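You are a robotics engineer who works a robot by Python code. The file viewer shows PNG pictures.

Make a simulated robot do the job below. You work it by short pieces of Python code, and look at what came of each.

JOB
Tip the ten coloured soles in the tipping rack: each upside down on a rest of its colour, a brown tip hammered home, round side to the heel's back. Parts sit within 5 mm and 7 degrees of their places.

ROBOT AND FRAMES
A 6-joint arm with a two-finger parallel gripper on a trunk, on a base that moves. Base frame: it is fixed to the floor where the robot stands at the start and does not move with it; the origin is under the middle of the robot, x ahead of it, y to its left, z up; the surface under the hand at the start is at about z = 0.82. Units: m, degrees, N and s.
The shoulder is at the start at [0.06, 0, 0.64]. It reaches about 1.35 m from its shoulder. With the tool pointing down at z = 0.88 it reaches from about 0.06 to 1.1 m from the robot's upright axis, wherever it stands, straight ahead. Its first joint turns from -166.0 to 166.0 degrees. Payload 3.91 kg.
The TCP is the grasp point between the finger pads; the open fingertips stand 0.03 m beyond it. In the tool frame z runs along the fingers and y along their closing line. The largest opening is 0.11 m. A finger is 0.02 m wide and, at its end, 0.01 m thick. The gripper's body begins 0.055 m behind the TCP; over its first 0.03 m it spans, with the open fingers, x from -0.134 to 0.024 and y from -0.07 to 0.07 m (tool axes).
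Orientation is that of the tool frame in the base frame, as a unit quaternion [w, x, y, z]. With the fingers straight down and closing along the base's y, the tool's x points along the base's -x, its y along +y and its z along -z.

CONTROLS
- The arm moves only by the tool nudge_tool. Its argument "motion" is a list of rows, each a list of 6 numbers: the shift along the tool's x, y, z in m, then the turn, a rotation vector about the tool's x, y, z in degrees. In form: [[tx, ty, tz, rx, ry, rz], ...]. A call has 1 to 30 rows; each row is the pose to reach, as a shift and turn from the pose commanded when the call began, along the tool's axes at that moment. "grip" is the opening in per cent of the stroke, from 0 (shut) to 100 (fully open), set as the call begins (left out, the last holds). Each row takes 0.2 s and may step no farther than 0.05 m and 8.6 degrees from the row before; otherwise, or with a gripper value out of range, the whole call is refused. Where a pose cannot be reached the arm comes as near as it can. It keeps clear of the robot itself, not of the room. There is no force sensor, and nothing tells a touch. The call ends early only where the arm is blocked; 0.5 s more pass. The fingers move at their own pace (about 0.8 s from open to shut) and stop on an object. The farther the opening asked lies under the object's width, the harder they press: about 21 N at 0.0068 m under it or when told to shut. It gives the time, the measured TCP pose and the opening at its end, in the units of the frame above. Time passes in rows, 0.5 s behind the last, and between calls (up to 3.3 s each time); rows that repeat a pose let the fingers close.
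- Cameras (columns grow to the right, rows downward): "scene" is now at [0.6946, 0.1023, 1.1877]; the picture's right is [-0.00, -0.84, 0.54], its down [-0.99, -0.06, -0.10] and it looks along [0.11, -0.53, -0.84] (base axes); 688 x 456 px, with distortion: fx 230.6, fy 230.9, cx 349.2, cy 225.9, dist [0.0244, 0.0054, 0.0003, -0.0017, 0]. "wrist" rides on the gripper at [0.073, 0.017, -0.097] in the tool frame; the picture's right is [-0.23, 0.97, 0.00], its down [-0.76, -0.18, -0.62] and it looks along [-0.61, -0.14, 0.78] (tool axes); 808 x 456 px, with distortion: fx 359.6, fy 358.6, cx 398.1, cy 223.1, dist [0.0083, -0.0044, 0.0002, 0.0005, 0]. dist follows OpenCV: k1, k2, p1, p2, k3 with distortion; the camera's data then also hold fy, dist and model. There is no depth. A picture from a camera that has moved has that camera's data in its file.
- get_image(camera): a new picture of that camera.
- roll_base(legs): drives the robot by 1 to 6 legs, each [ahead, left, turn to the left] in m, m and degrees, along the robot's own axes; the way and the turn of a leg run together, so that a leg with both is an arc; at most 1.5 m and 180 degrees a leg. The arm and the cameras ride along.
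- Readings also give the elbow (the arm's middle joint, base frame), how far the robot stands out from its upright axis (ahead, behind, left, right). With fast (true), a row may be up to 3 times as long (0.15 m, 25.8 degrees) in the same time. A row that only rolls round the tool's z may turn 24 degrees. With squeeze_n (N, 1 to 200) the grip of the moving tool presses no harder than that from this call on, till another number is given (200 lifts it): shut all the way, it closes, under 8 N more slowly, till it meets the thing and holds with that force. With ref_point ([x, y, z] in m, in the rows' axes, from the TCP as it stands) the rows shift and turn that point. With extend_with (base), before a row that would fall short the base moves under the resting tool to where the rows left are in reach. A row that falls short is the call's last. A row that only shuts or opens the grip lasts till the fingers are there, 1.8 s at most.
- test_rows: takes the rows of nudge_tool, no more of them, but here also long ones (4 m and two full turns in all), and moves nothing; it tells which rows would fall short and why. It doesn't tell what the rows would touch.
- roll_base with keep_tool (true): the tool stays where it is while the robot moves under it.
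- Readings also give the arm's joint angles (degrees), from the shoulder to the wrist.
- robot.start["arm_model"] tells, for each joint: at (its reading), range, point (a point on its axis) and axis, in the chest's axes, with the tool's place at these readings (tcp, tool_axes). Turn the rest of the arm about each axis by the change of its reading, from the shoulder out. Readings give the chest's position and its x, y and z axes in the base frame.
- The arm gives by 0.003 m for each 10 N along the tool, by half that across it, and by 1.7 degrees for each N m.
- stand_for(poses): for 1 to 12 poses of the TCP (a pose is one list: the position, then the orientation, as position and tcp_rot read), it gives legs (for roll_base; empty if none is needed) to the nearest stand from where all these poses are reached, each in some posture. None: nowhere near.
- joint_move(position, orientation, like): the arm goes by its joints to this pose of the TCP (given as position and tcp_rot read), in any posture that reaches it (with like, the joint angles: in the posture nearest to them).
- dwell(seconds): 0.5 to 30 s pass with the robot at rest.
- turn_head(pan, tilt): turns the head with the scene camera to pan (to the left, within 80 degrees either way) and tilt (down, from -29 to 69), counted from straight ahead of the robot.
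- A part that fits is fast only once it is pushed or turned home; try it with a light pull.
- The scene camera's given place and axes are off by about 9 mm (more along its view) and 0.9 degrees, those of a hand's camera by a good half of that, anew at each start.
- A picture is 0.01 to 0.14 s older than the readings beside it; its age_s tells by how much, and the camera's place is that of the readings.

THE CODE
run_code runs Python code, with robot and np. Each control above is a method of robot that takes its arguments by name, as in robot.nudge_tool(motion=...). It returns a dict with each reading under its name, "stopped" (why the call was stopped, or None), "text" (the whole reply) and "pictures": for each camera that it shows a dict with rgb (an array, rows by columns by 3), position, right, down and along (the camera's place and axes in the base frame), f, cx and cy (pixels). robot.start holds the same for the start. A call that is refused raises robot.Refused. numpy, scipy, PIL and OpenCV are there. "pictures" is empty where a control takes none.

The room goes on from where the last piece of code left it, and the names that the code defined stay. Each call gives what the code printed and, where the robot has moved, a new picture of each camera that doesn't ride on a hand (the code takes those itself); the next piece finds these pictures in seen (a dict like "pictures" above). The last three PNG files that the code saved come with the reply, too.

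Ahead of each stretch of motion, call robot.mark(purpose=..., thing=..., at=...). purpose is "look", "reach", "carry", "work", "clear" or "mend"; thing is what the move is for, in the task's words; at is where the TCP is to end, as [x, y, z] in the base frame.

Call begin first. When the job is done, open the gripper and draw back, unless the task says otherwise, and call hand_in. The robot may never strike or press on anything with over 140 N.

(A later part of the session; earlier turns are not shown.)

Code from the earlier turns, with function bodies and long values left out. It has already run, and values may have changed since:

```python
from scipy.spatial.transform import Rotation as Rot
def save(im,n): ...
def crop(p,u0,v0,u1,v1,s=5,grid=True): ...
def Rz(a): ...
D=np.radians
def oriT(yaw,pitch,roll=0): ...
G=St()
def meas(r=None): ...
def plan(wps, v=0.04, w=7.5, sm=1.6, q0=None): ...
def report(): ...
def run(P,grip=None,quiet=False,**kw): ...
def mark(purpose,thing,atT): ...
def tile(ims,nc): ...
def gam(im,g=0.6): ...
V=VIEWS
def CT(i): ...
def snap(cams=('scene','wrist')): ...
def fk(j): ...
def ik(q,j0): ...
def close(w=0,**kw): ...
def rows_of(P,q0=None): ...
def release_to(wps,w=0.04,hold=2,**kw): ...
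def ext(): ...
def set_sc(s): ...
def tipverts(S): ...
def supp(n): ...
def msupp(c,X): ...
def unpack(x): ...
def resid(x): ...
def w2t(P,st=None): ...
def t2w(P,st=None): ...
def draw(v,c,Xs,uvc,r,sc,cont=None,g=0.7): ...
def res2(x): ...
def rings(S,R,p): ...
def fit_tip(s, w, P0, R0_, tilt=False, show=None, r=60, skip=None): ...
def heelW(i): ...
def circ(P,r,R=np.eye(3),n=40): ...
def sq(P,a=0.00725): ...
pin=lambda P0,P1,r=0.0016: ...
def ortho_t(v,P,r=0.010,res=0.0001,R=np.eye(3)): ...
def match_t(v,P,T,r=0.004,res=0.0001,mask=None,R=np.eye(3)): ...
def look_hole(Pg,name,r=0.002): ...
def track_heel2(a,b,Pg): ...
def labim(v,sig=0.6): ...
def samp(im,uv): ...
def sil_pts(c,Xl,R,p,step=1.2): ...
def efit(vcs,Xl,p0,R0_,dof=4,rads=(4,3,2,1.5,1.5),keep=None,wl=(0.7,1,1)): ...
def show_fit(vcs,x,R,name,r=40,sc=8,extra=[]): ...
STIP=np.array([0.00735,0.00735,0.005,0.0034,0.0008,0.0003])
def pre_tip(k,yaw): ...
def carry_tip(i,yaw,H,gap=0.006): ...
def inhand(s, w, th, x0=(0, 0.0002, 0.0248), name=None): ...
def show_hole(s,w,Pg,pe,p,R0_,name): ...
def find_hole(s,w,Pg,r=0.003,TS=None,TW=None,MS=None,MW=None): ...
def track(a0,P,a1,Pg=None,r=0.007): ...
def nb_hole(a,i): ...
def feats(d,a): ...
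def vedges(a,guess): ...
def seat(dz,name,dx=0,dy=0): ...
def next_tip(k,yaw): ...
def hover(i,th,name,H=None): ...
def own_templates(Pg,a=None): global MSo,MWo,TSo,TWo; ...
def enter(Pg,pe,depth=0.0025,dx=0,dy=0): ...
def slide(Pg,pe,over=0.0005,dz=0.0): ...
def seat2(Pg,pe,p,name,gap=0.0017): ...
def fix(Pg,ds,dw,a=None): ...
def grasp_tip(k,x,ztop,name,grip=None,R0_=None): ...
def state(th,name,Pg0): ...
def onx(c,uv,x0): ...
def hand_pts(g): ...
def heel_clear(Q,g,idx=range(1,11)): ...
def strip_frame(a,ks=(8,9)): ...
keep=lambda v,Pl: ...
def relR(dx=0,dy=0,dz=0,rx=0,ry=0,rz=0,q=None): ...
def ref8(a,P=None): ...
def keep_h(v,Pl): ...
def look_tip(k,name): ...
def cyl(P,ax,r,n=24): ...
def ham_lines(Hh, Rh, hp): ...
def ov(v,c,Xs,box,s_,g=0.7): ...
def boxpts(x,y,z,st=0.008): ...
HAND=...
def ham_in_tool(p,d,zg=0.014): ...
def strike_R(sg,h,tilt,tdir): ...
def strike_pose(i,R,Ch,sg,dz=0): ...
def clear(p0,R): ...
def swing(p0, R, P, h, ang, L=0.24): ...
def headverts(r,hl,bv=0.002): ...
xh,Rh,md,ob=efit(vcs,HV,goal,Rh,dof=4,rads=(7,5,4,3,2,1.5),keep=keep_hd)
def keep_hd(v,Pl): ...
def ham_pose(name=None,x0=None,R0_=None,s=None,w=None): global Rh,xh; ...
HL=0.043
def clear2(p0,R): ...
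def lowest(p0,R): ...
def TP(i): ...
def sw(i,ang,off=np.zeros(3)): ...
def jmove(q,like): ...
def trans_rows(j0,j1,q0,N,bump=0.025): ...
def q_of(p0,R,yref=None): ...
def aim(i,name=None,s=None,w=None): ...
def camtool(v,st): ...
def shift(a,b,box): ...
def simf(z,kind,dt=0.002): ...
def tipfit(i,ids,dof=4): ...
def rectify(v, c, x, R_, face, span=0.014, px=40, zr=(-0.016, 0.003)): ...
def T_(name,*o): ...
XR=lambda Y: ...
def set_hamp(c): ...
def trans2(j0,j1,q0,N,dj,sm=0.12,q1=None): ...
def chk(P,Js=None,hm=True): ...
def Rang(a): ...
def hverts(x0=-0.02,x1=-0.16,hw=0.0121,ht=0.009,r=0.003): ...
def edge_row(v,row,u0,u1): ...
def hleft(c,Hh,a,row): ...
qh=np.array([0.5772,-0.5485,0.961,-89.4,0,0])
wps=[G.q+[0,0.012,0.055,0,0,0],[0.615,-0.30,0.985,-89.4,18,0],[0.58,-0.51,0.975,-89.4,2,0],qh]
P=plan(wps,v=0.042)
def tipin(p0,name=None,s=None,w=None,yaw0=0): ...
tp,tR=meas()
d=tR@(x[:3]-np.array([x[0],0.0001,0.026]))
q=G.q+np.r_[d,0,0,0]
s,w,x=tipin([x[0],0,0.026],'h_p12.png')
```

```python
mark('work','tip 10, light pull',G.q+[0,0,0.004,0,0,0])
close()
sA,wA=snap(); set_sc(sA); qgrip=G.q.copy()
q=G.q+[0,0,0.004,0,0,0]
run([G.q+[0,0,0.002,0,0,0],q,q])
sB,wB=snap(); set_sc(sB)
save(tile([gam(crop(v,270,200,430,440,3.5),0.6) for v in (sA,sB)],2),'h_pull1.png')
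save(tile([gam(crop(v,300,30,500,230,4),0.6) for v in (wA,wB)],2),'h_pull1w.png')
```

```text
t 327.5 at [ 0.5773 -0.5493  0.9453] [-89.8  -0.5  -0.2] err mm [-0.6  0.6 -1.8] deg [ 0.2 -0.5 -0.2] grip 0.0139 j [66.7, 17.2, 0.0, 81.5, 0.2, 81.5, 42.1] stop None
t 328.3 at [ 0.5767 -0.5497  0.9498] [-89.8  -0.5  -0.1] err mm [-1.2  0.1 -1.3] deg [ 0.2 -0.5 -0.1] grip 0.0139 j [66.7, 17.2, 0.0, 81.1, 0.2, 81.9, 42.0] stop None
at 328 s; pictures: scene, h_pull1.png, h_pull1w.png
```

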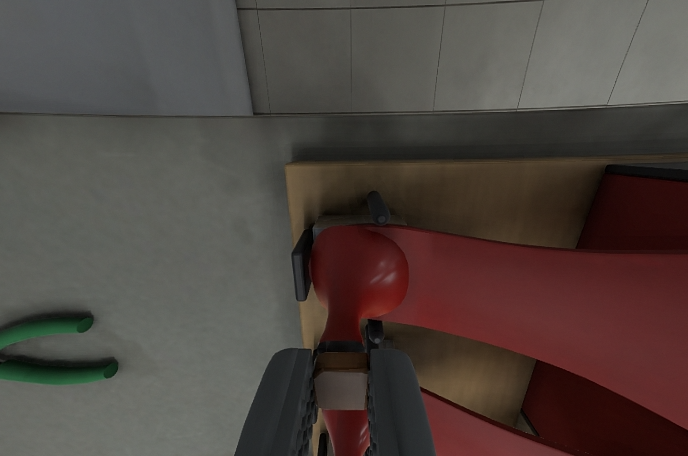

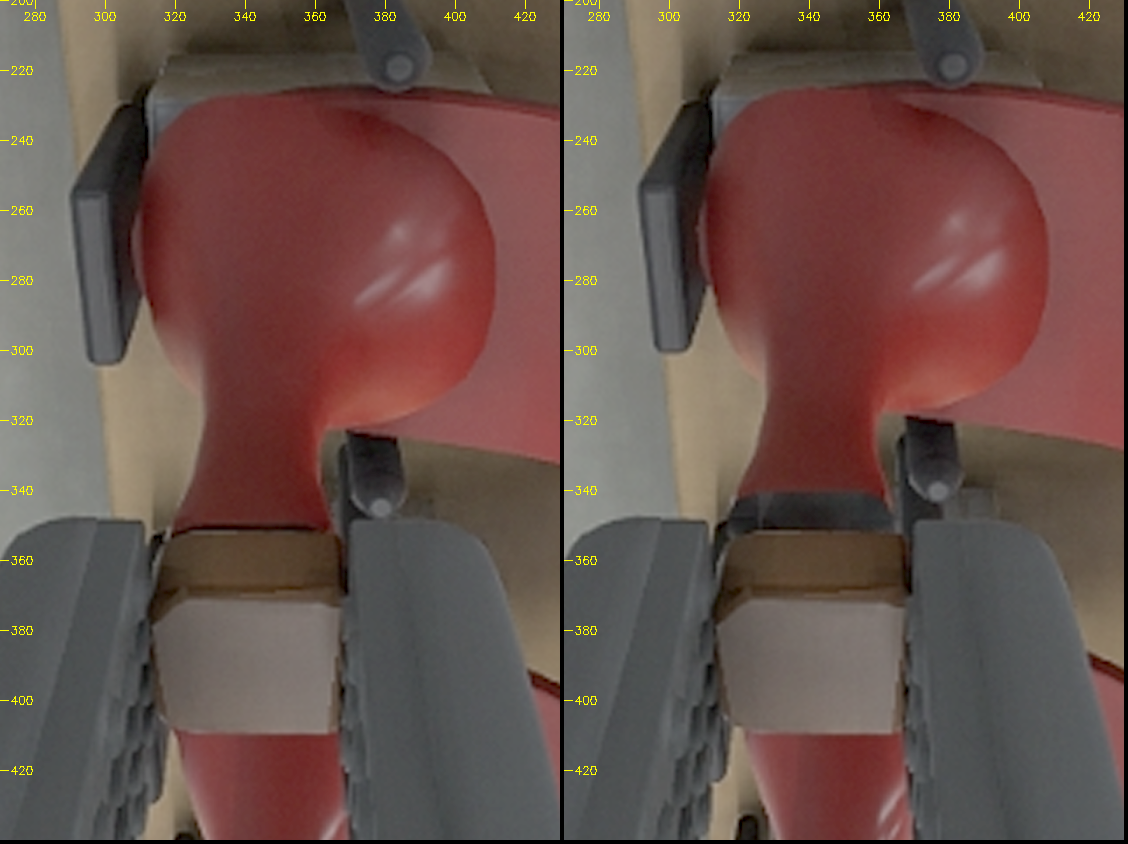

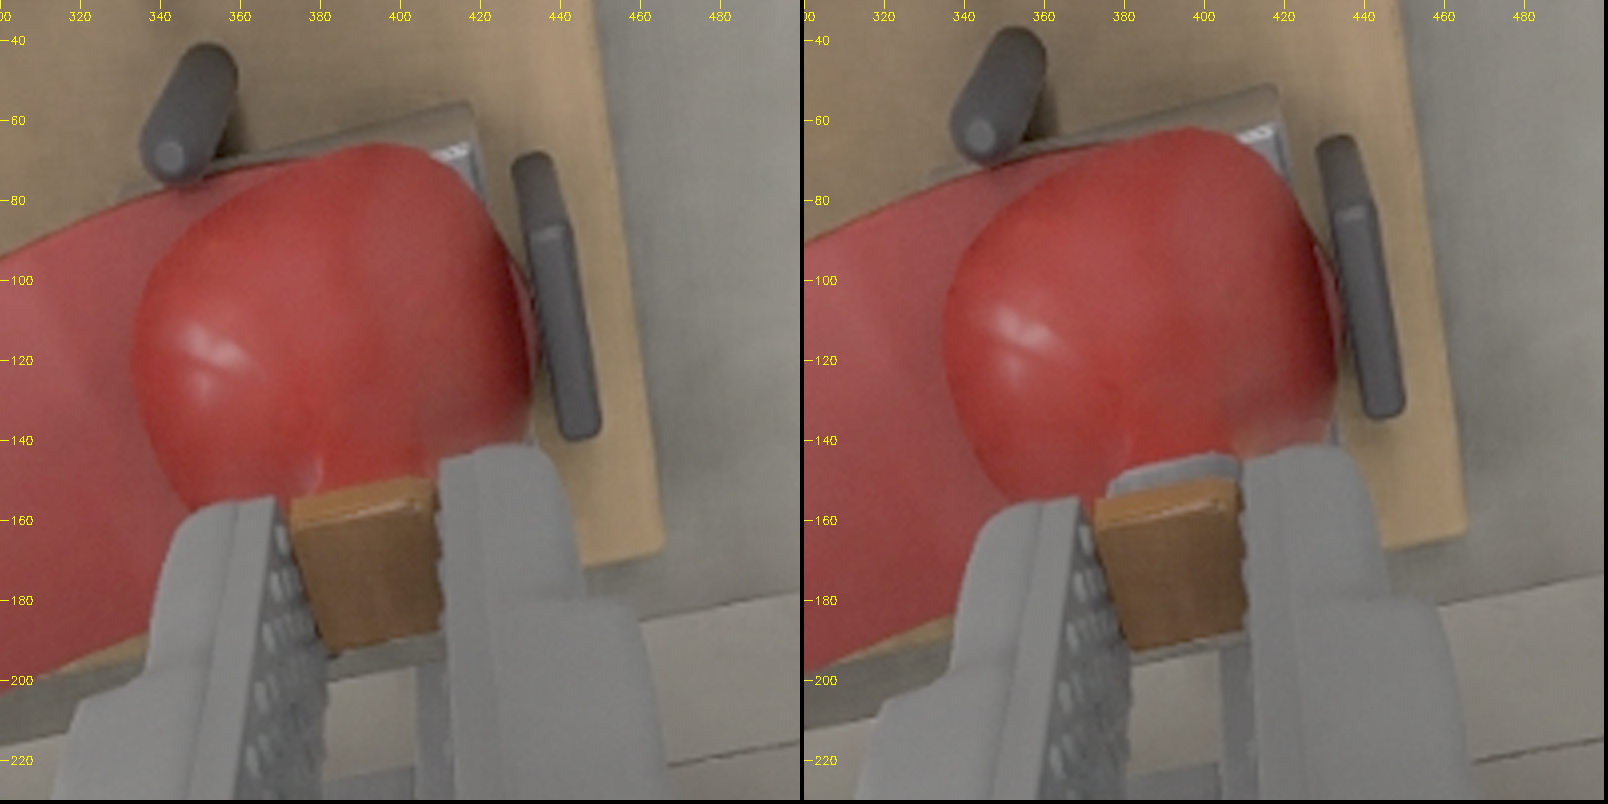

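```python
sC,wC=snap(); set_sc(sC)
print(sA['id'],sB['id'],sC['id'])
bs=(200,130,320,330); bw=(420,0,560,130)
print('lift: A->B',shift(wA,wB,(440,20,520,130)),'B->C',shift(wB,wC,(440,20,520,130)),shift(wB,wC,(150,0,330,150)),shift(sB,sC,(400,140,680,330)),[v['age_s'] for v in (sB,wB,sC,wC)])
print('2mm: 286->288',shift(V[286],V[288],(120,20,270,140)),'286->290',shift(V[286],V[290],(120,20,270,140)),[V[i]['age_s'] for i in (285,286,287,288)],shift(V[285],V[287],(400,0,560,180)),shift(V[285],V[289],(400,0,560,180)))
print('1.9mm: 294->296',shift(V[294],V[296],(150,0,330,150)),'294->298',shift(V[294],V[298],(150,0,330,150)),[V[i]['age_s'] for i in (295,296)],shift(V[293],V[295],(450,140,680,330)),shift(V[293],V[297],(450,140,680,330)))
print(robot.test_rows(motion=[[0,0,0,0,0,0]]))
```

```text
297 299 301
lift: A->B (array([-0.036, -4.222], dtype=float32), 0.9865) B->C (array([0.015, 0.223], dtype=float32), 0.9942) (array([-0.023,  0.005], dtype=float32), 0.9997) (array([-0.025, -0.003], dtype=float32), 0.9997) [0.028, 0.025, 0.028, 0.025]
2mm: 286->288 (array([0.333, 0.873], dtype=float32), 0.9949) 286->290 (array([-2.161,  5.773], dtype=float32), 0.9906) [0.028, 0.025, 0.044, 0.041] (array([ 0.248, -0.723], dtype=float32), 0.9984) (array([ 3.111, -4.053], dtype=float32), 0.9922)
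1.9mm: 294->296 (array([ 2.284, -3.467], dtype=float32), 0.9883) 294->298 (array([ 2.322, -2.229], dtype=float32), 0.9911) [0.052, 0.049] (array([-6.407, -0.407], dtype=float32), 0.9846) (array([-5.3  , -0.911], dtype=float32), 0.9923)
{'stopped': None, 'text': 'every row is in reach', 'every row is in reach': '', 'pictures': {}}
at 328 s; pictures: scene
```

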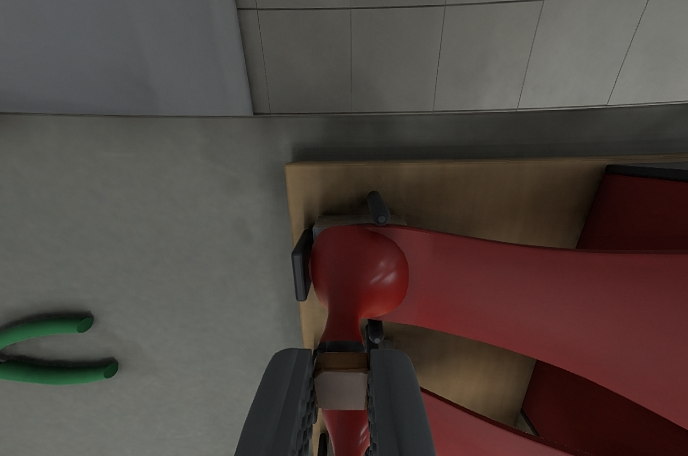

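```python
r=robot.dwell(seconds=0.5); G.last=r; report()
sD,wD=snap(); set_sc(sD)
for bx in [(150,0,330,150),(430,0,520,180),(40,60,300,250)]: print(bx,shift(wA,wB,bx),shift(wB,wD,bx))
for bx in [(400,140,680,330),(270,140,400,320),(0,300,140,400)]: print(bx,shift(sA,sB,bx),shift(sB,sD,bx))
print([v['age_s'] for v in (sB,wB,sD,wD)])
```

```text
t 328.8 at [ 0.5767 -0.5497  0.9499] [-89.8  -0.5  -0.1] err mm [-1.2  0.1 -1.2] deg [ 0.2 -0.5 -0.1] grip 0.0139 j [66.8, 17.2, 0.0, 81.1, 0.2, 81.9, 42.0] stop None
(150, 0, 330, 150) (array([ 2.326, -5.043], dtype=float32), 0.9929) (array([ 0.051, -0.129], dtype=float32), 0.9989)
(430, 0, 520, 180) (array([-0.036, -4.511], dtype=float32), 0.997) (array([ 0.033, -0.077], dtype=float32), 0.9982)
(40, 60, 300, 250) (array([ 2.92 , -5.597], dtype=float32), 0.9953) (array([ 0.107, -0.14 ], dtype=float32), 0.9989)
(400, 140, 680, 330) (array([-4.989, -0.272], dtype=float32), 0.9754) (array([-0.146, -0.015], dtype=float32), 0.9991)
(270, 140, 400, 320) (array([ 0.348, -0.582], dtype=float32), 0.9789) (array([-0.007, -0.049], dtype=float32), 0.9997)
(0, 300, 140, 400) (array([ 5.632, -3.386], dtype=float32), 0.9856) (array([ 0.038, -0.099], dtype=float32), 0.9987)
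[0.028, 0.025, 0.036, 0.033]
at 329 s; pictures: scene
```

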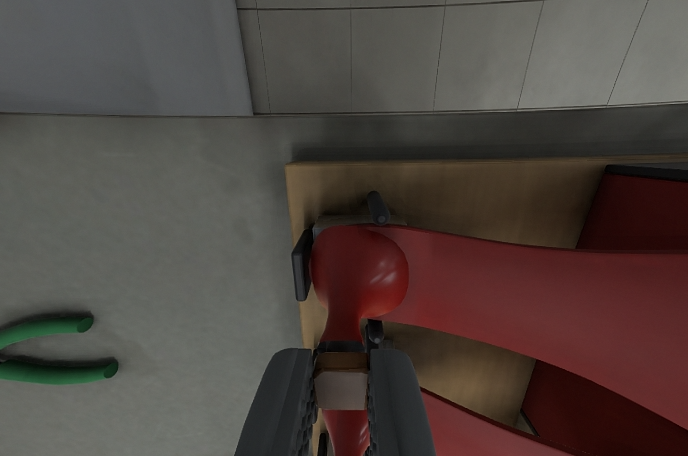

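```python
mark('carry','tip 10',qgrip)
t0=G.last['time_s']
run([qgrip+[0,0,0.0003,0,0,0]]); t1=G.last['time_s']
sE,wE=snap(); set_sc(sE)
r=robot.dwell(seconds=0.5); G.last=r
sF,wF=snap(); set_sc(sF)
print(t0,t1,G.last['time_s'],[v['age_s'] for v in (sE,wE,sF,wF)])
for bx in [(150,0,330,150),(430,0,520,180),(40,60,300,250)]: print(bx,shift(wD,wE,bx),shift(wD,wF,bx))
for bx in [(400,140,680,330),(0,300,140,400)]: print(bx,shift(sD,sE,bx),shift(sD,sF,bx))
save(tile([gam(crop(v,270,200,430,440,3.5),0.6) for v in (sA,sE,sF)],3),'h_pull2.png')
```

```text
t 329.3 at [ 0.5758 -0.5508  0.9469] [-89.8  -0.5  -0.2] err mm [-2.1 -1.  -0.5] deg [ 0.2 -0.5 -0.2] grip 0.0139 j [66.7, 17.2, 0.0, 81.4, 0.2, 81.5, 42.1] stop None
328.8 329.3 329.8 [0.04, 0.037, 0.047, 0.045]
(150, 0, 330, 150) (array([-2.426,  3.669], dtype=float32), 0.995) (array([-2.258,  3.683], dtype=float32), 0.9963)
(430, 0, 520, 180) (array([0.442, 3.009], dtype=float32), 0.9655) (array([0.598, 3.047], dtype=float32), 0.9971)
(40, 60, 300, 250) (array([-2.707,  4.142], dtype=float32), 0.9949) (array([-2.603,  4.152], dtype=float32), 0.9946)
(400, 140, 680, 330) (array([4.179, 1.288], dtype=float32), 0.9776) (array([3.982, 1.254], dtype=float32), 0.9776)
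(0, 300, 140, 400) (array([-5.522,  3.958], dtype=float32), 0.9906) (array([-5.455,  3.833], dtype=float32), 0.9907)
at 330 s; pictures: scene, h_pull2.png
```

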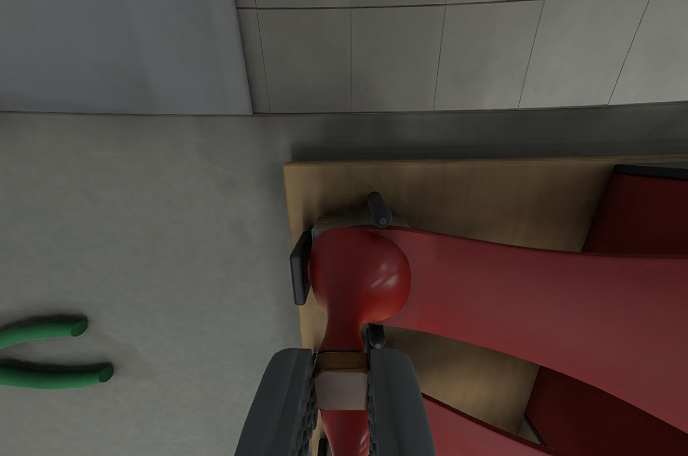

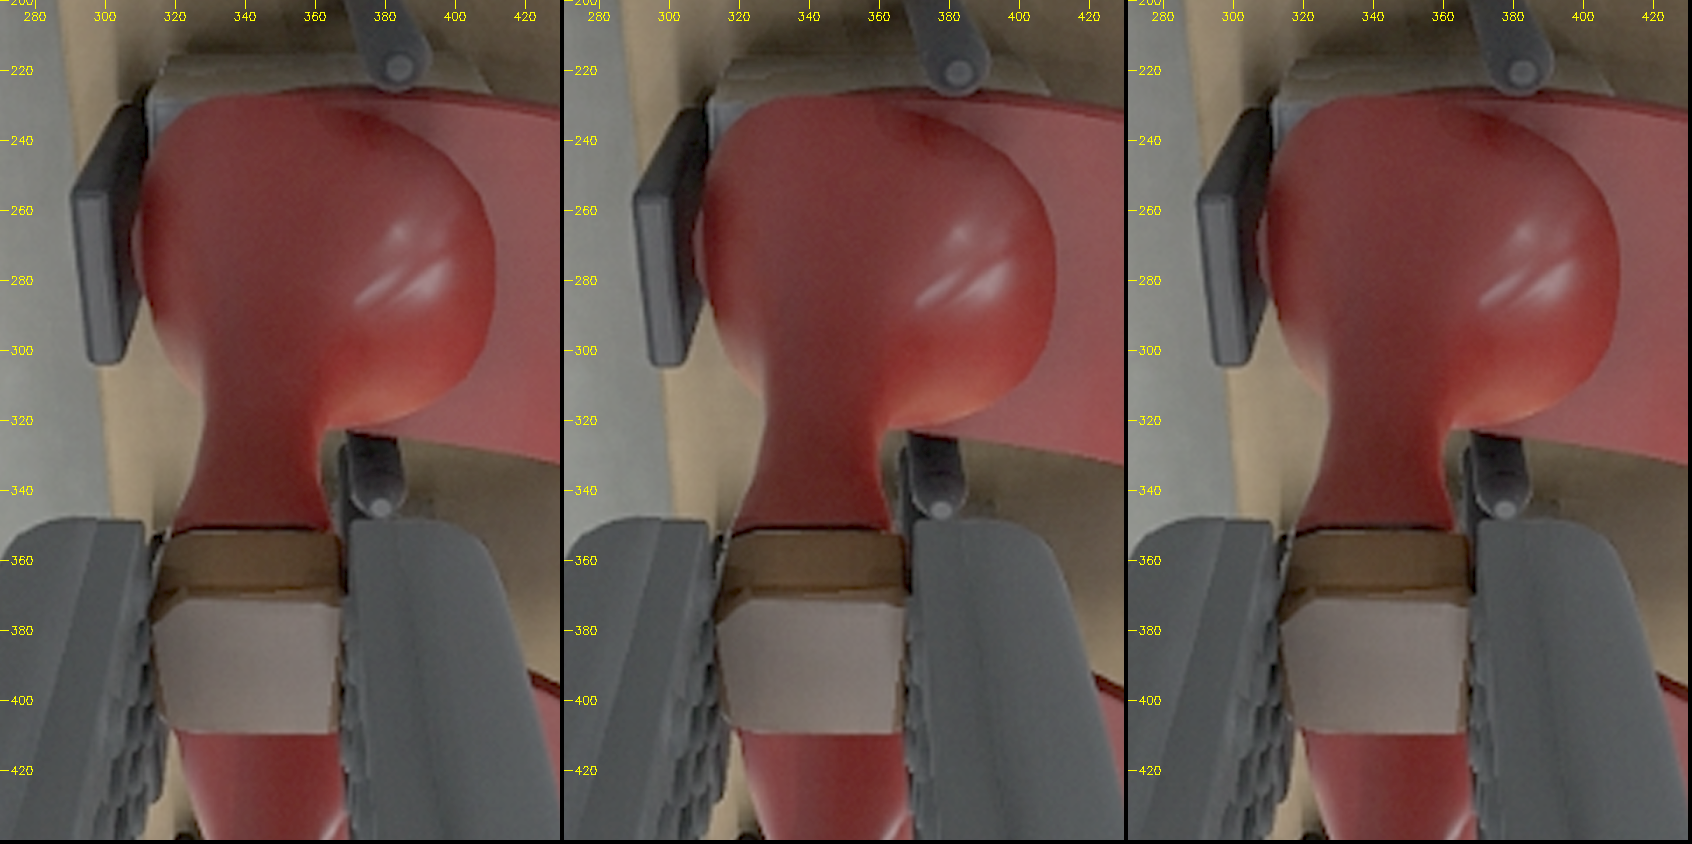

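```python
def mk_hamp(c,a):
    Rr=Rang(a); hd=np.concatenate([cyl(np.array([0,y,0]),[0,1,0],0.0145,16) for y in np.linspace(-0.043,0.043,9)])
    hl=np.array([(x,y,z) for x in np.linspace(-0.015,-0.241,30) for y in (-0.012,0.012) for z in (-0.009,0.009)])
    return {'hhead':hd@Rr.T+c,'handle':hl@Rr.T+c}
def swR(i,R_,c,ang,off=np.zeros(3),L=0.24):
    h=np.degrees(np.arctan2(R_[1,2],R_[0,2])); p0=strike_pose(i,R_,c,1)+off; return swing(p0,R_,TP(i)+off,h,ang,L)
for c in [np.array([-0.036,0,0.0235]),np.array([-0.036,0,0.030])]:
    res=[]
    for yaw in range(-175,-110,5):
        for tilt in (8,10,12,14):
            for pit in (-6,-3,0,3,6):
                R_=oriT(yaw,pit,90-tilt); ft=np.degrees(np.arccos(R_[2,1])); m=1
                for i in (10,8,5,3,1):
                    p0,R2=swR(i,R_,c,-5); cl=clear(p0,R2); k=min(cl,key=cl.get)
                    if cl[k]<m: m=cl[k]; kk=(k,i)
                res.append((round(m*1e3,1),yaw,pit,tilt,round(ft,1),kk))
    for lim in (8.5,10.5,12.5,14.5,16): print(c,lim,sorted([r for r in res if r[4]<=lim],reverse=True)[:4])
```

```text
[-0.036   0.      0.0235] 8.5 [(np.float64(5.9), -130, -3, 8, np.float64(8.5), ('body', 1)), (np.float64(5.7), -125, -3, 8, np.float64(8.5), ('body', 1)), (np.float64(4.4), -120, -3, 8, np.float64(8.5), ('neck', 5)), (np.float64(3.7), -120, 0, 8, np.float64(8.0), ('body', 1))]
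[-0.036   0.      0.0235] 10.5 [(np.float64(9.3), -120, -3, 10, np.float64(10.4), ('neck', 5)), (np.float64(8.7), -130, -3, 10, np.float64(10.4), ('body', 1)), (np.float64(8.6), -125, -3, 10, np.float64(10.4), ('body', 1)), (np.float64(8.0), -115, -3, 10, np.float64(10.4), ('neck', 5))]
[-0.036   0.      0.0235] 12.5 [(np.float64(12.4), -115, -3, 12, np.float64(12.4), ('body', 1)), (np.float64(12.3), -120, -3, 12, np.float64(12.4), ('body', 1)), (np.float64(11.7), -125, -3, 12, np.float64(12.4), ('body', 1)), (np.float64(11.4), -130, -3, 12, np.float64(12.4), ('body', 10))]
[-0.036   0.      0.0235] 14.5 [(np.float64(15.2), -115, -3, 14, np.float64(14.3), ('fing', 10)), (np.float64(14.9), -120, -3, 14, np.float64(14.3), ('fing', 10)), (np.float64(14.6), -125, -3, 14, np.float64(14.3), ('fing', 8)), (np.float64(12.8), -115, 0, 14, np.float64(14.0), ('body', 1))]
[-0.036   0.      0.0235] 16 [(np.float64(15.2), -115, -3, 14, np.float64(14.3), ('fing', 10)), (np.float64(14.9), -120, -3, 14, np.float64(14.3), ('fing', 10)), (np.float64(14.6), -125, -3, 14, np.float64(14.3), ('fing', 8)), (np.float64(14.4), -115, -6, 14, np.float64(15.2), ('fing', 10))]
[-0.036  0.     0.03 ] 8.5 [(np.float64(7.5), -130, -3, 8, np.float64(8.5), ('body', 1)), (np.float64(6.4), -125, -3, 8, np.float64(8.5), ('neck', 5)), (np.float64(6.4), -135, -3, 8, np.float64(8.5), ('body', 1)), (np.float64(5.5), -130, 0, 8, np.float64(8.0), ('body', 1))]
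[-0.036  0.     0.03 ] 10.5 [(np.float64(10.5), -125, -3, 10, np.float64(10.4), ('body', 1)), (np.float64(10.4), -130, -3, 10, np.float64(10.4), ('body', 1)), (np.float64(9.6), -120, -3, 10, np.float64(10.4), ('neck', 5)), (np.float64(8.8), -135, -3, 10, np.float64(10.4), ('body', 10))]
[-0.036  0.     0.03 ] 12.5 [(np.float64(14.0), -120, -3, 12, np.float64(12.4), ('body', 1)), (np.float64(13.7), -125, -3, 12, np.float64(12.4), ('body', 1)), (np.float64(13.5), -130, -3, 12, np.float64(12.4), ('body', 1)), (np.float64(12.7), -115, -3, 12, np.float64(12.4), ('neck', 5))]
[-0.036  0.     0.03 ] 14.5 [(np.float64(15.1), -115, -3, 14, np.float64(14.3), ('fing', 8)), (np.float64(15.1), -130, 0, 14, np.float64(14.0), ('body', 1)), (np.float64(15.0), -115, 0, 14, np.float64(14.0), ('body', 1)), (np.float64(15.0), -120, -3, 14, np.float64(14.3), ('fing', 8))]
[-0.036  0.     0.03 ] 16 [(np.float64(15.1), -115, -3, 14, np.float64(14.3), ('fing', 8)), (np.float64(15.1), -130, 0, 14, np.float64(14.0), ('body', 1)), (np.float64(15.0), -115, 0, 14, np.float64(14.0), ('body', 1)), (np.float64(15.0), -120, -3, 14, np.float64(14.3), ('fing', 8))]
at 330 s; pictures: none, as the robot has not moved
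```

```python
Cd=np.array([-0.036,0.0001,0.0235]); PG=27.2
Hb=np.array([XR(-0.226)-0.0005,-0.2258,0.8902]); Rg_=oriT(-89.4,PG,0)
qg=np.r_[Hb-Rg_@Cd,-89.4,PG,0]; qh=qg.copy(); qh[:3]-=Rg_[:,2]*0.04; print(qg,qh)
wps=[G.q+[0,0,0.03,0,0,0],[0.60,-0.42,0.985,-89.4,10,0],[0.634,-0.21,0.975,-89.4,PG,0],qh+[0,0,0.02,0,0,0],qh]
P=plan(wps,v=0.042); P=np.r_[np.tile(G.q,(1,1)),P]; chk(P,hm=False)
Hp_=np.concatenate([v for v in mk_hamp(Cd,26).values()])@Rg_.T+qg[:3]
from scipy.spatial import cKDTree
HT_=cKDTree(Hp_); print([round(min(HT_.query(v@oriT(*q[3:]).T+q[:3])[0].min() for v in HAND.values())*1e3) for q in P])
print({k:round(v*1e3) for k,v in clear(qg[:3],Rg_).items()})
```

```text
[  0.6365  -0.183    0.8946 -89.4     27.2      0.    ] [  0.6363  -0.1648   0.9302 -89.4     27.2      0.    ]
[  0.578  -0.55    0.947 -90.      0.      0.   ] fing 2 step 0 0.0 
[  0.578  -0.549   0.959 -89.996   0.067   0.   ] fing 8 step 11 0.1 
[  0.581  -0.532   0.976 -89.917   1.381   0.   ] fing 25 step 24 1.3 
[  0.587  -0.496   0.981 -89.75    4.165   0.   ] fing 38 step 37 2.8 
[  0.594  -0.457   0.983 -89.57    7.161   0.   ] fing 31 step 40 3.0 
[  0.6    -0.418   0.984 -89.436  10.205   0.   ] fing 39 step 39 3.0 
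[  0.607  -0.379   0.983 -89.4    13.358   0.   ] fing 31 step 39 3.2 
[  0.613  -0.34    0.981 -89.4    16.549   0.   ] fing 33 step 40 3.2 
[  0.619  -0.301   0.979 -89.4    19.741   0.   ] fing 36 step 40 3.2 
[  0.626  -0.262   0.977 -89.4    22.933   0.   ] fing 30 step 40 3.2 
[  0.631  -0.224   0.974 -89.4    25.85    0.   ] fing 43 step 39 2.9 
[  0.635  -0.188   0.962 -89.4    27.153   0.   ] fing 29 step 38 1.3 
[  0.636  -0.168   0.941 -89.4    27.2     0.   ] fing 28 step 29 0.0 
[  0.636  -0.165   0.93  -89.4    27.2     0.   ] fing 23 step 11 0.0 
[243, 248, 241, 212, 181, 155, 134, 113, 81, 53, 38, 32, 11, 2]
{'fing': 0, 'body': 27, 'neck': 39, 'wrist': 103, 'head': 32, 'wcam': 40}
at 330 s; pictures: none, as the robot has not moved
```

```python
qh=qg.copy(); qh[:3]-=Rg_[:,2]*0.047
wps=[G.q+[0,0,0.03,0,0,0],[0.60,-0.42,0.985,-89.4,10,0],[0.634,-0.21,0.975,-89.4,PG,0],qh+[0,0,0.018,0,0,0],qh]
mark('mend','hammer',qg)
release_to(wps,w=0.036,hold=2,v=0.042)
s,w=ham_pose('h_rg5.png',w2t(Hb),Rang(26))
print(t2w(xh[:3]),Cd+[0,0,0.047])
```

```text
t 333.7 at [ 0.6354 -0.1613  0.9373] [-89.5  27.   -0.1] err mm [-0.8  0.2  0.9] deg [-0.1 -0.2 -0.1] grip 0.0362 j [27.6, -0.1, 0.0, 106.6, -28.4, 71.2, 89.7] stop None
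309 hammer head [-35.7  -1.   71.9] 0.1 0.24 axis [ 0.001  1.    -0.001]
[ 0.635  -0.2258  0.8895] [-0.036   0.0001  0.0705]
at 334 s; pictures: scene, h_rg5.png
```

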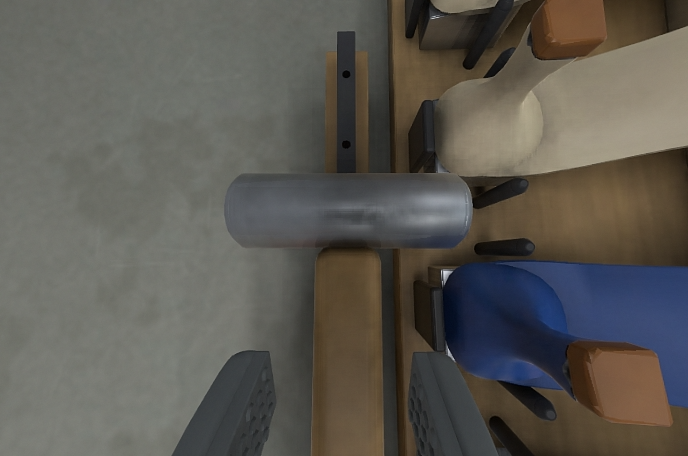

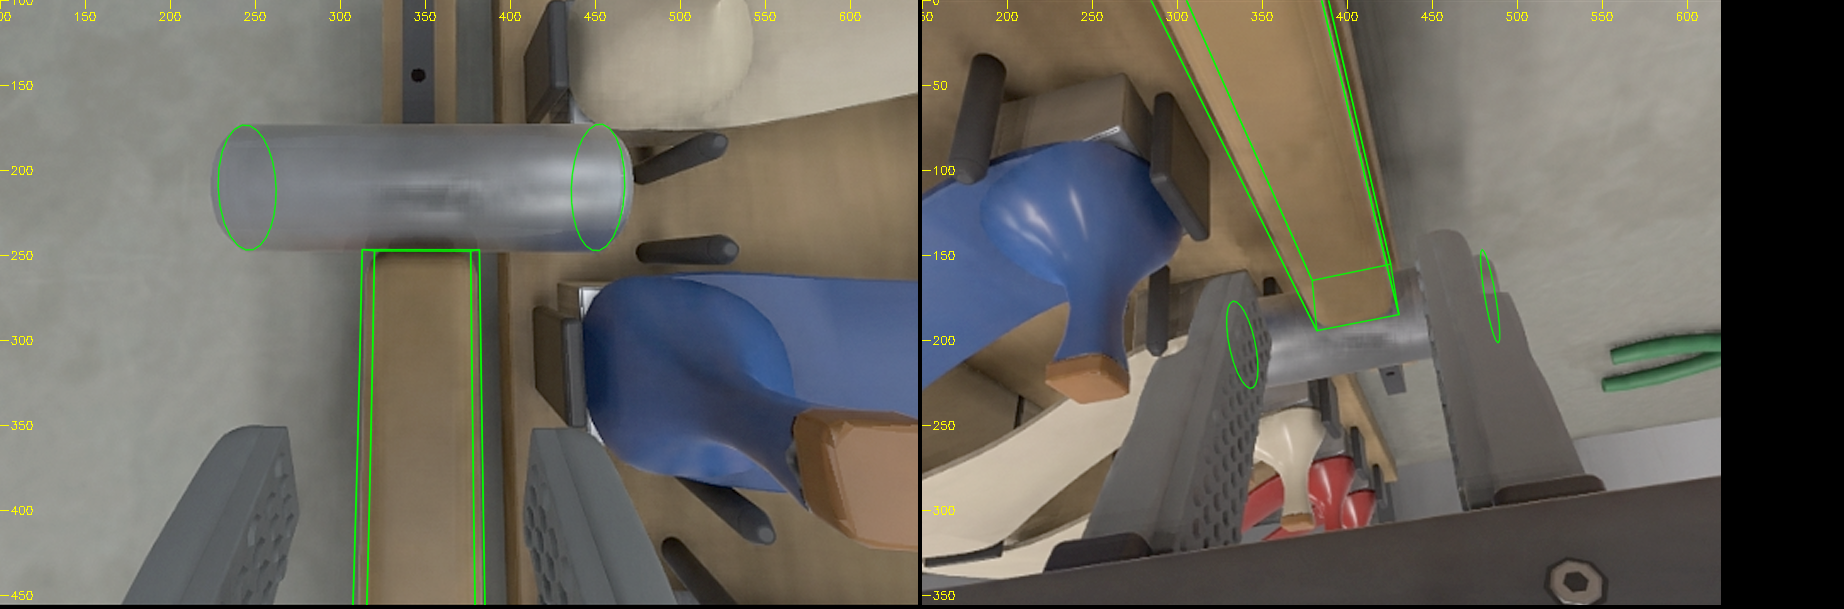

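```python
tp,tR=meas(); d=tR@(xh[:3]-np.array([-0.036,0.0001,0.0243]))
q=G.q+np.r_[d,0,0,0]
run(plan([q],v=0.02))
def ham2(name=None,c=None,a=26):
    global xh,Rh
    s,w=snap(); set_sc(s); vcs=[(s,CT(s)),(w,CT(w))]; c=Cd if c is None else c
    best=None
    for dz in (-0.003,0,0.003):
        x_,R_,md,ob=efit(vcs,headverts(0.0145,HL,0.0025),c+[0,0,dz],Rang(a),dof=4,rads=(12,8,5,4,3,2,1.5),keep=keep_hd)
        sc_=sum((o[4]**2).mean() for o in ob if len(o[4]))-md
        if best is None or sc_>best[0]: best=(sc_,x_,R_,md)
    _,xh,Rh,md=best; print(s['id'],'hammer',np.round(xh[:3]*1e3,1),round(xh[3],1),round(md,2))
    if name:
        Xs=ham_lines(xh[:3],Rh,(0.0145,0.040,0.241,0.0122,0.009))
        save(tile([ov(s,CT(s),Xs[:2],(0,0,688,456),1.3),ov(w,CT(w),Xs,(100,0,620,356),1.66)],2),name)
    return s,w
s,w=ham2('h_rg6.png')
```

```text
t 334.9 at [ 0.6352 -0.1824  0.8958] [-89.6  27.   -0.1] err mm [-0.1  0.5  1.9] deg [-0.2 -0.2 -0.1] grip 0.0362 j [29.8, 1.1, 0.0, 109.8, -29.1, 66.4, 90.0] stop None
311 hammer [-35.7   1.3  23.1] 0.2 0.25
at 335 s; pictures: scene, h_rg6.png
```

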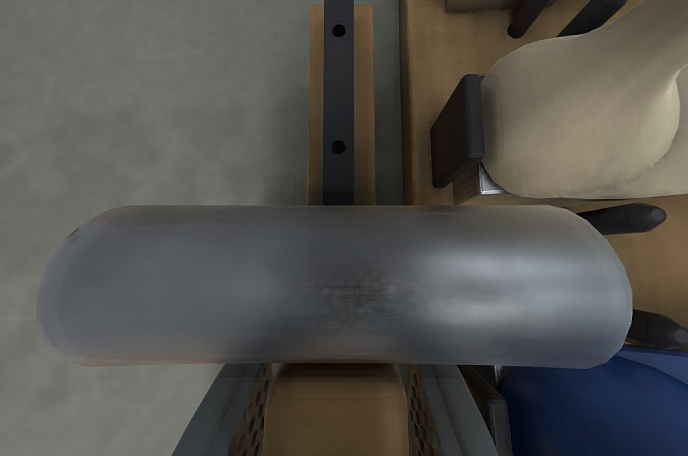

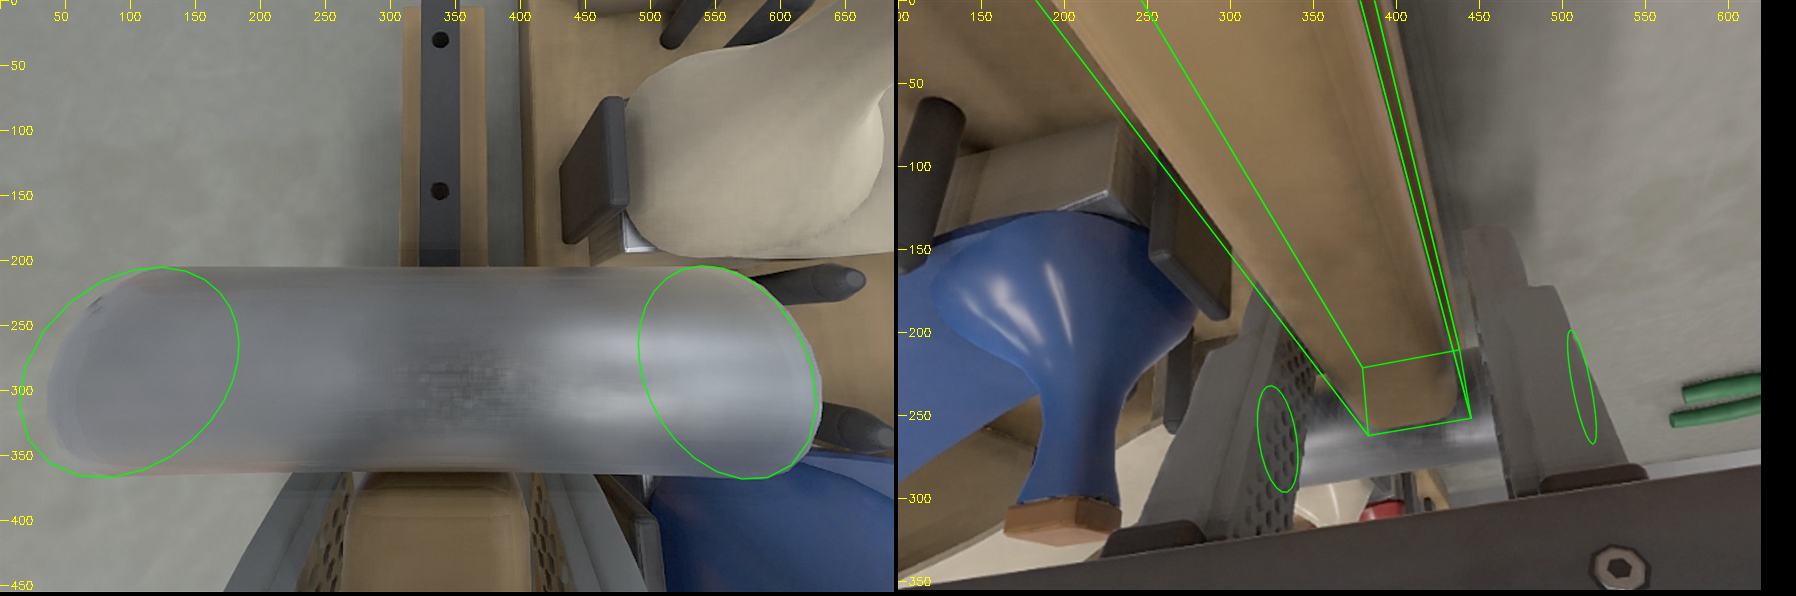

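```python
close(squeeze_n=200)
def ham3(name=None,c=None,a=26,s=None,w=None):
    # head's place from its outline in the scene camera (both ends) and the wrist camera
    global xh,Rh
    if s is None: s,w=snap(); set_sc(s)
    vcs=[(s,CT(s))]; c=Cd if c is None else c; best=None
    for dz in (-0.002,0.001,0.004,0.008):
        x_,R_,md,ob=efit(vcs,headverts(0.0145,HL,0.0025),c+[0,0,dz],Rang(a),dof=4,rads=(20,12,8,5,3,2),keep=keep_hd)
        sc_=(ob[0][4]**2).mean()-0.2*md
        if best is None or sc_>best[0]: best=(sc_,x_,R_,md)
    _,xh,Rh,md=best; print(s['id'],'hammer',np.round(xh[:3]*1e3,1),round(xh[3],1),round(md,2))
    if name:
        Xs=ham_lines(xh[:3],Rh,(0.0145,0.040,0.241,0.0122,0.009))
        save(tile([ov(s,CT(s),Xs[:2],(0,0,688,456),1.3),ov(w,CT(w),Xs,(100,0,620,356),1.66)],2),name)
    return s,w
s,w=ham3('h_rg7.png')
Ch=np.array([-0.0355,0.0001,0.0240]); HAMP=mk_hamp(Ch,26)
RS=oriT(-130,-2,78); HH=np.degrees(np.arctan2(RS[1,2],RS[0,2])); print(HH)
jg=[63,-2,0,120,7,-20,84]
for i in range(10,0,-1):
    o=[]
    for a in (24,8,-5.5):
        q=sw(i,a); j,e=ik(q,jg); o.append(np.round(j[[0,1,3,4,5,6]]).astype(int).tolist())
        if a==8: jg=j
    cl=clear(q[:3],oriT(*q[3:])); print(i,o,round(e,4),{k:round(v*1e3) for k,v in cl.items()})
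```

```text
t 335.4 at [ 0.6351 -0.1822  0.8961] [-89.4  27.1  -0.3] err mm [-0.2  0.7  2.2] deg [-0.  -0.1 -0.3] grip 0.0238 j [29.7, 1.1, 0.0, 109.7, -29.1, 66.6, 90.0] stop None
313 hammer [-35.7   1.5  23.7] 0.1 0.17
-39.57498099857501
10 [[67, -4, 122, -12, -41, 103], [66, -1, 119, -18, -25, 108], [66, 1, 117, -33, -13, 122]] 0.0 {'fing': 14, 'body': 11, 'neck': 20, 'wrist': 25, 'head': 16, 'wcam': 47}
9 [[59, -10, 128, -1, -40, 93], [59, -7, 126, -1, -24, 93], [59, -5, 124, -2, -11, 94]] 0.0 {'fing': 14, 'body': 13, 'neck': 19, 'wrist': 24, 'head': 16, 'wcam': 47}
8 [[49, -15, 133, 15, -40, 78], [49, -13, 130, 22, -25, 73], [50, -10, 129, 38, -14, 58]] 0.0 {'fing': 14, 'body': 12, 'neck': 19, 'wrist': 24, 'head': 16, 'wcam': 47}
7 [[36, -20, 136, 33, -44, 62], [37, -17, 134, 45, -30, 53], [39, -14, 132, 65, -21, 35]] 0.0 {'fing': 14, 'body': 13, 'neck': 19, 'wrist': 24, 'head': 16, 'wcam': 47}
6 [[21, -21, 137, 49, -52, 48], [23, -19, 135, 63, -40, 39], [25, -17, 134, 79, -32, 26]] 0.0 {'fing': 14, 'body': 11, 'neck': 20, 'wrist': 24, 'head': 16, 'wcam': 47}
5 [[6, -21, 136, 60, -64, 39], [9, -19, 135, 74, -52, 32], [11, -17, 134, 87, -44, 24]] 0.0 {'fing': 14, 'body': 14, 'neck': 19, 'wrist': 24, 'head': 16, 'wcam': 48}
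4 [[-8, -17, 134, 68, -75, 34], [-4, -16, 133, 81, -64, 30], [-1, -14, 132, 93, -56, 24]] 0.0 {'fing': 14, 'body': 11, 'neck': 20, 'wrist': 24, 'head': 16, 'wcam': 46}
3 [[-19, -12, 130, 74, -85, 32], [-16, -11, 129, 86, -74, 30], [-13, -10, 129, 98, -66, 26]] 0.0 {'fing': 14, 'body': 12, 'neck': 19, 'wrist': 24, 'head': 16, 'wcam': 48}
2 [[-28, -6, 124, 78, -92, 31], [-25, -6, 124, 90, -82, 30], [-22, -5, 124, 101, -74, 28]] 0.0 {'fing': 14, 'body': 13, 'neck': 19, 'wrist': 24, 'head': 16, 'wcam': 47}
1 [[-34, 1, 117, 81, -98, 29], [-32, 1, 117, 94, -88, 30], [-29, 1, 118, 105, -80, 29]] 0.0 {'fing': 14, 'body': 10, 'neck': 19, 'wrist': 75, 'head': 16, 'wcam': 64}
at 335 s; pictures: scene, h_rg7.png
```

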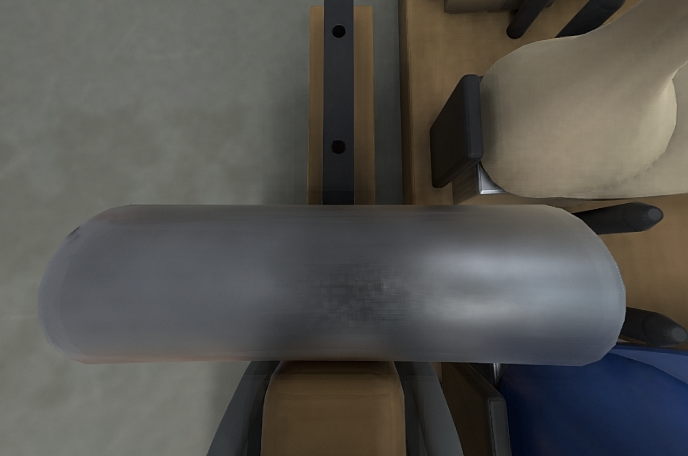

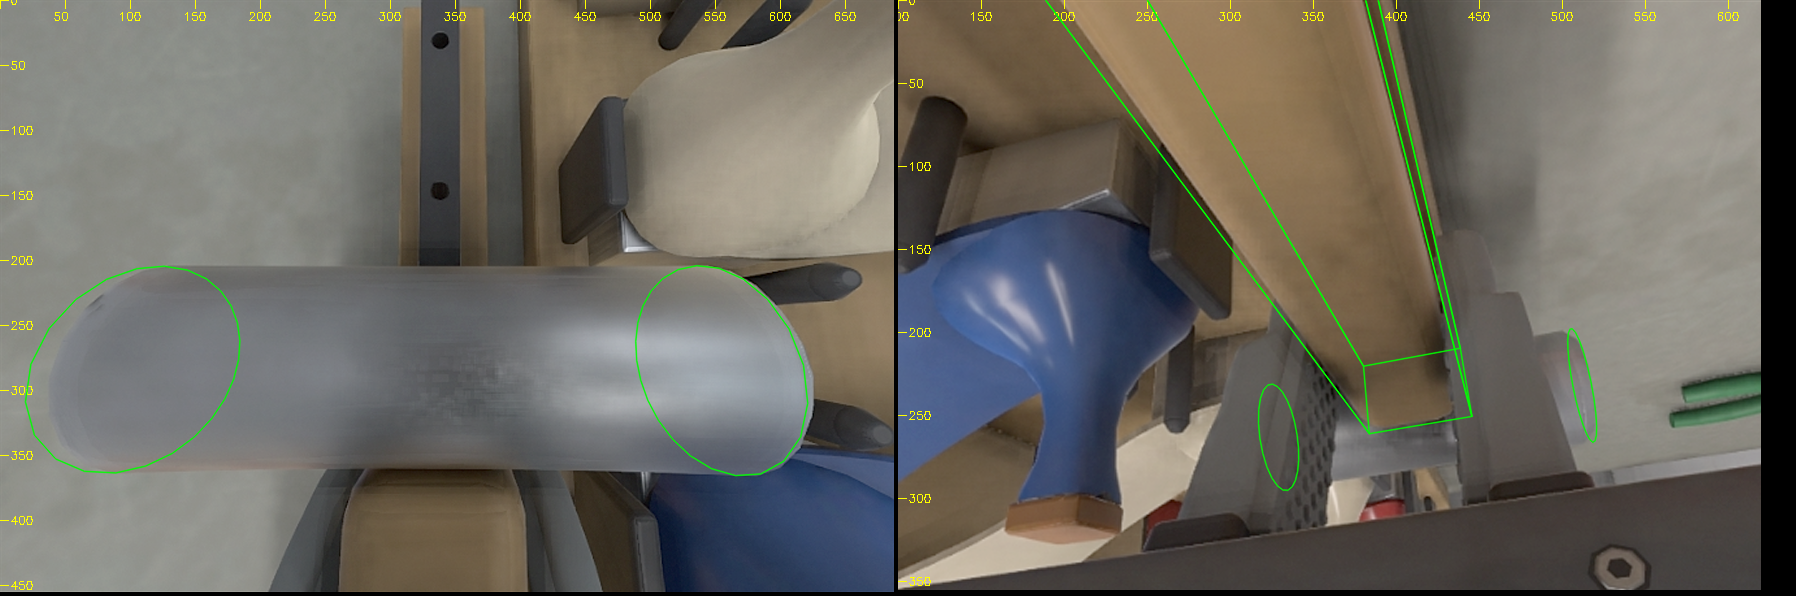

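```python
YAWS={10:-137,9:-130,8:-121,7:-114,6:-135,5:-130,4:-125,3:-125,2:-125,1:-125}
PITS={10:-1,9:-2,8:-3,7:-3,6:-1,5:-2,4:-3,3:-3,2:-3,1:-3}
def sw(i,ang,off=np.zeros(3)): return q_of(*swR(i,oriT(YAWS[i],PITS[i],78),Ch,ang,np.array(off,float)))
jg=[63,-2,0,120,7,-20,84]; JS={}
for i in range(10,0,-1):
    o=[]
    for a in (24,8,-5.5):
        q=sw(i,a); j,e=ik(q,jg); o.append(np.round(j[[0,1,3,4,5,6]]).astype(int).tolist())
        if a==8: jg=j; JS[i]=j
    cl=clear(q[:3],oriT(*q[3:])); print(i,o,round(e,4),{k:round(v*1e3) for k,v in cl.items()})
def trans3(j0,j1,q0,N,dj,lift0=0.0,lift1=0.0,sm=0.12):
    # joint path with an arch; a quick vertical start (lift0) or end (lift1)
    p0_,R0f=fk(j0); dp=q0[:3]-p0_; dR=Rot.from_matrix(oriT(*q0[3:6])@R0f.T).as_rotvec()
    tt=np.arange(1,N+1)/N; P=[];Js=[]
    a=0.1 if lift0 else 0; b=0.9 if lift1 else 1
    for t0_ in tt:
        ts=np.clip(np.linspace(t0_*(1+sm)-sm,t0_*(1+sm),21),0,1); t=np.clip((ts-a)/(b-a),0,1).mean()
        up=(lift0*np.interp(ts,[0,0.1,0.35],[0,1,0])+lift1*np.interp(ts,[0.65,0.9,1],[0,1,0])).mean()
        j=j0+(j1-j0)*t+np.array(dj)*np.sin(np.pi*t); p_,R_=fk(j); Js.append(j); P.append(q_of(p_+dp*(1-t)+[0,0,up],Rot.from_rotvec(dR*(1-t)).as_matrix()@R_))
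    return np.array(P),np.array(Js)
jn=np.array(G.last['joint angles']); j1,_=ik(sw(10,6),JS[10])
P,Js=trans3(jn,j1,G.q,18,[0,-3,0,-9,8,4,0],lift0=0.04); chk(P,Js)
print(robot.test_rows(motion=rows_of(P))['text'][:200])
```

```text
10 [[63, -3, 122, 4, -41, 87], [63, -1, 119, 7, -24, 85], [63, 1, 117, 13, -11, 79]] 0.0 {'fing': 14, 'body': 2, 'neck': 22, 'wrist': 29, 'head': 17, 'wcam': 47}
9 [[59, -10, 128, -1, -40, 93], [59, -7, 126, -1, -24, 93], [59, -5, 124, -2, -11, 94]] 0.0 {'fing': 14, 'body': 13, 'neck': 19, 'wrist': 24, 'head': 16, 'wcam': 47}
8 [[55, -16, 133, -8, -39, 101], [54, -13, 131, -13, -24, 104], [54, -11, 129, -23, -12, 114]] 0.0 {'fing': 14, 'body': 16, 'neck': 15, 'wrist': 23, 'head': 15, 'wcam': 50}
7 [[48, -22, 137, -8, -38, 101], [47, -19, 135, -13, -23, 104], [47, -16, 134, -24, -11, 115]] 0.0 {'fing': 15, 'body': 14, 'neck': 12, 'wrist': 27, 'head': 16, 'wcam': 52}
6 [[18, -19, 135, 55, -58, 42], [21, -17, 134, 68, -47, 35], [23, -15, 133, 83, -39, 24]] 0.0 {'fing': 14, 'body': 4, 'neck': 23, 'wrist': 28, 'head': 17, 'wcam': 46}
5 [[6, -21, 136, 60, -64, 39], [9, -19, 135, 74, -52, 32], [11, -17, 134, 87, -44, 24]] 0.0 {'fing': 14, 'body': 14, 'neck': 19, 'wrist': 24, 'head': 16, 'wcam': 48}
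4 [[-7, -20, 136, 65, -70, 37], [-3, -18, 134, 78, -58, 32], [0, -16, 134, 90, -50, 25]] 0.0 {'fing': 14, 'body': 18, 'neck': 17, 'wrist': 23, 'head': 15, 'wcam': 49}
3 [[-19, -14, 132, 71, -80, 34], [-15, -14, 131, 83, -69, 31], [-12, -12, 131, 95, -61, 26]] 0.0 {'fing': 14, 'body': 18, 'neck': 16, 'wrist': 23, 'head': 15, 'wcam': 49}
2 [[-28, -8, 127, 75, -88, 32], [-24, -8, 126, 88, -77, 31], [-22, -7, 126, 99, -69, 28]] 0.0 {'fing': 14, 'body': 18, 'neck': 16, 'wrist': 23, 'head': 15, 'wcam': 50}
1 [[-35, -1, 120, 78, -94, 31], [-32, -1, 119, 91, -84, 31], [-29, -1, 120, 102, -76, 29]] 0.0 {'fing': 14, 'body': 10, 'neck': 20, 'wrist': 66, 'head': 15, 'wcam': 65}
[  0.635  -0.183   0.901 -89.4    27.2     0.   ] fing 0 step 7 0.0 [ 30.   1.   0. 110. -29.  67.  90.]
[  0.636  -0.183   0.919 -89.631  27.033   0.394] fing 12 step 18 0.4 [ 30.   1.   0. 110. -29.  66.  90.]
[  0.643  -0.189   0.935 -91.835  25.397   4.209] fing 26 step 18 3.8 [ 31.   1.   0. 109. -27.  64.  90.]
[  0.656  -0.201   0.945 -95.895  22.153  11.549] fing 32 step 20 7.5 [ 33.   0.   0. 108. -23.  59.  89.]
[  0.669  -0.216   0.955 -99.913  18.652  19.272] fing 41 step 23 8.1 [ 35.  -1.   0. 107. -19.  54.  89.]
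[   0.681   -0.232    0.968 -103.534   15.285   26.66 ] hhead 50 step 24 8.0 [ 38.  -1.   0. 106. -15.  48.  89.]
[   0.69    -0.252    0.985 -106.828   12.143   33.688] hhead 64 step 27 7.7 [ 40.  -2.   0. 105. -11.  43.  88.]
[   0.696   -0.273    1.004 -109.879    9.294   40.336] hhead 82 step 29 7.4 [ 42.  -2.   0. 105.  -8.  37.  88.]
[   0.698   -0.297    1.02  -112.777    6.79    46.587] hhead 98 step 29 7.0 [ 45.  -3.   0. 105.  -5.  31.  88.]
[   0.697   -0.323    1.033 -115.603    4.661   52.43 ] hhead 108 step 29 6.6 [ 47.  -3.   0. 105.  -3.  25.  87.]
[   0.693   -0.35     1.04  -118.424    2.916   57.866] body 107 step 29 6.2 [ 49.  -3.   0. 106.  -0.  19.  87.]
[   0.685   -0.378    1.042 -121.287    1.546   62.91 ] body 99 step 29 5.9 [ 51.  -3.   0. 108.   2.  12.  87.]
[   0.673   -0.407    1.039 -124.219    0.528   67.592] body 89 step 31 5.6 [ 54.  -2.   0. 109.   3.   5.  86.]
[   0.657   -0.434    1.032 -127.231   -0.179   71.962] body 78 step 33 5.3 [ 56.  -2.   0. 111.   4.  -1.  86.]
[   0.638   -0.461    1.021 -130.326   -0.626   76.08 ] body 58 step 35 5.2 [ 58.  -2.   0. 114.   5.  -8.  86.]
[   0.615   -0.486    1.007 -133.504   -0.88    80.021] body 39 step 36 5.1 [ 61.  -1.   0. 116.   6. -15.  85.]
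[   0.596   -0.503    0.997 -135.996   -0.989   82.964] body 26 step 28 3.9 [ 62.  -1.   0. 118.   7. -21.  85.]
[   0.588   -0.508    0.993 -136.894   -1.017   84.001] body 21 step 10 1.4 [ 63.  -0.   0. 119.   7. -22.  85.]
every row is in reach
at 335 s; pictures: scene
```

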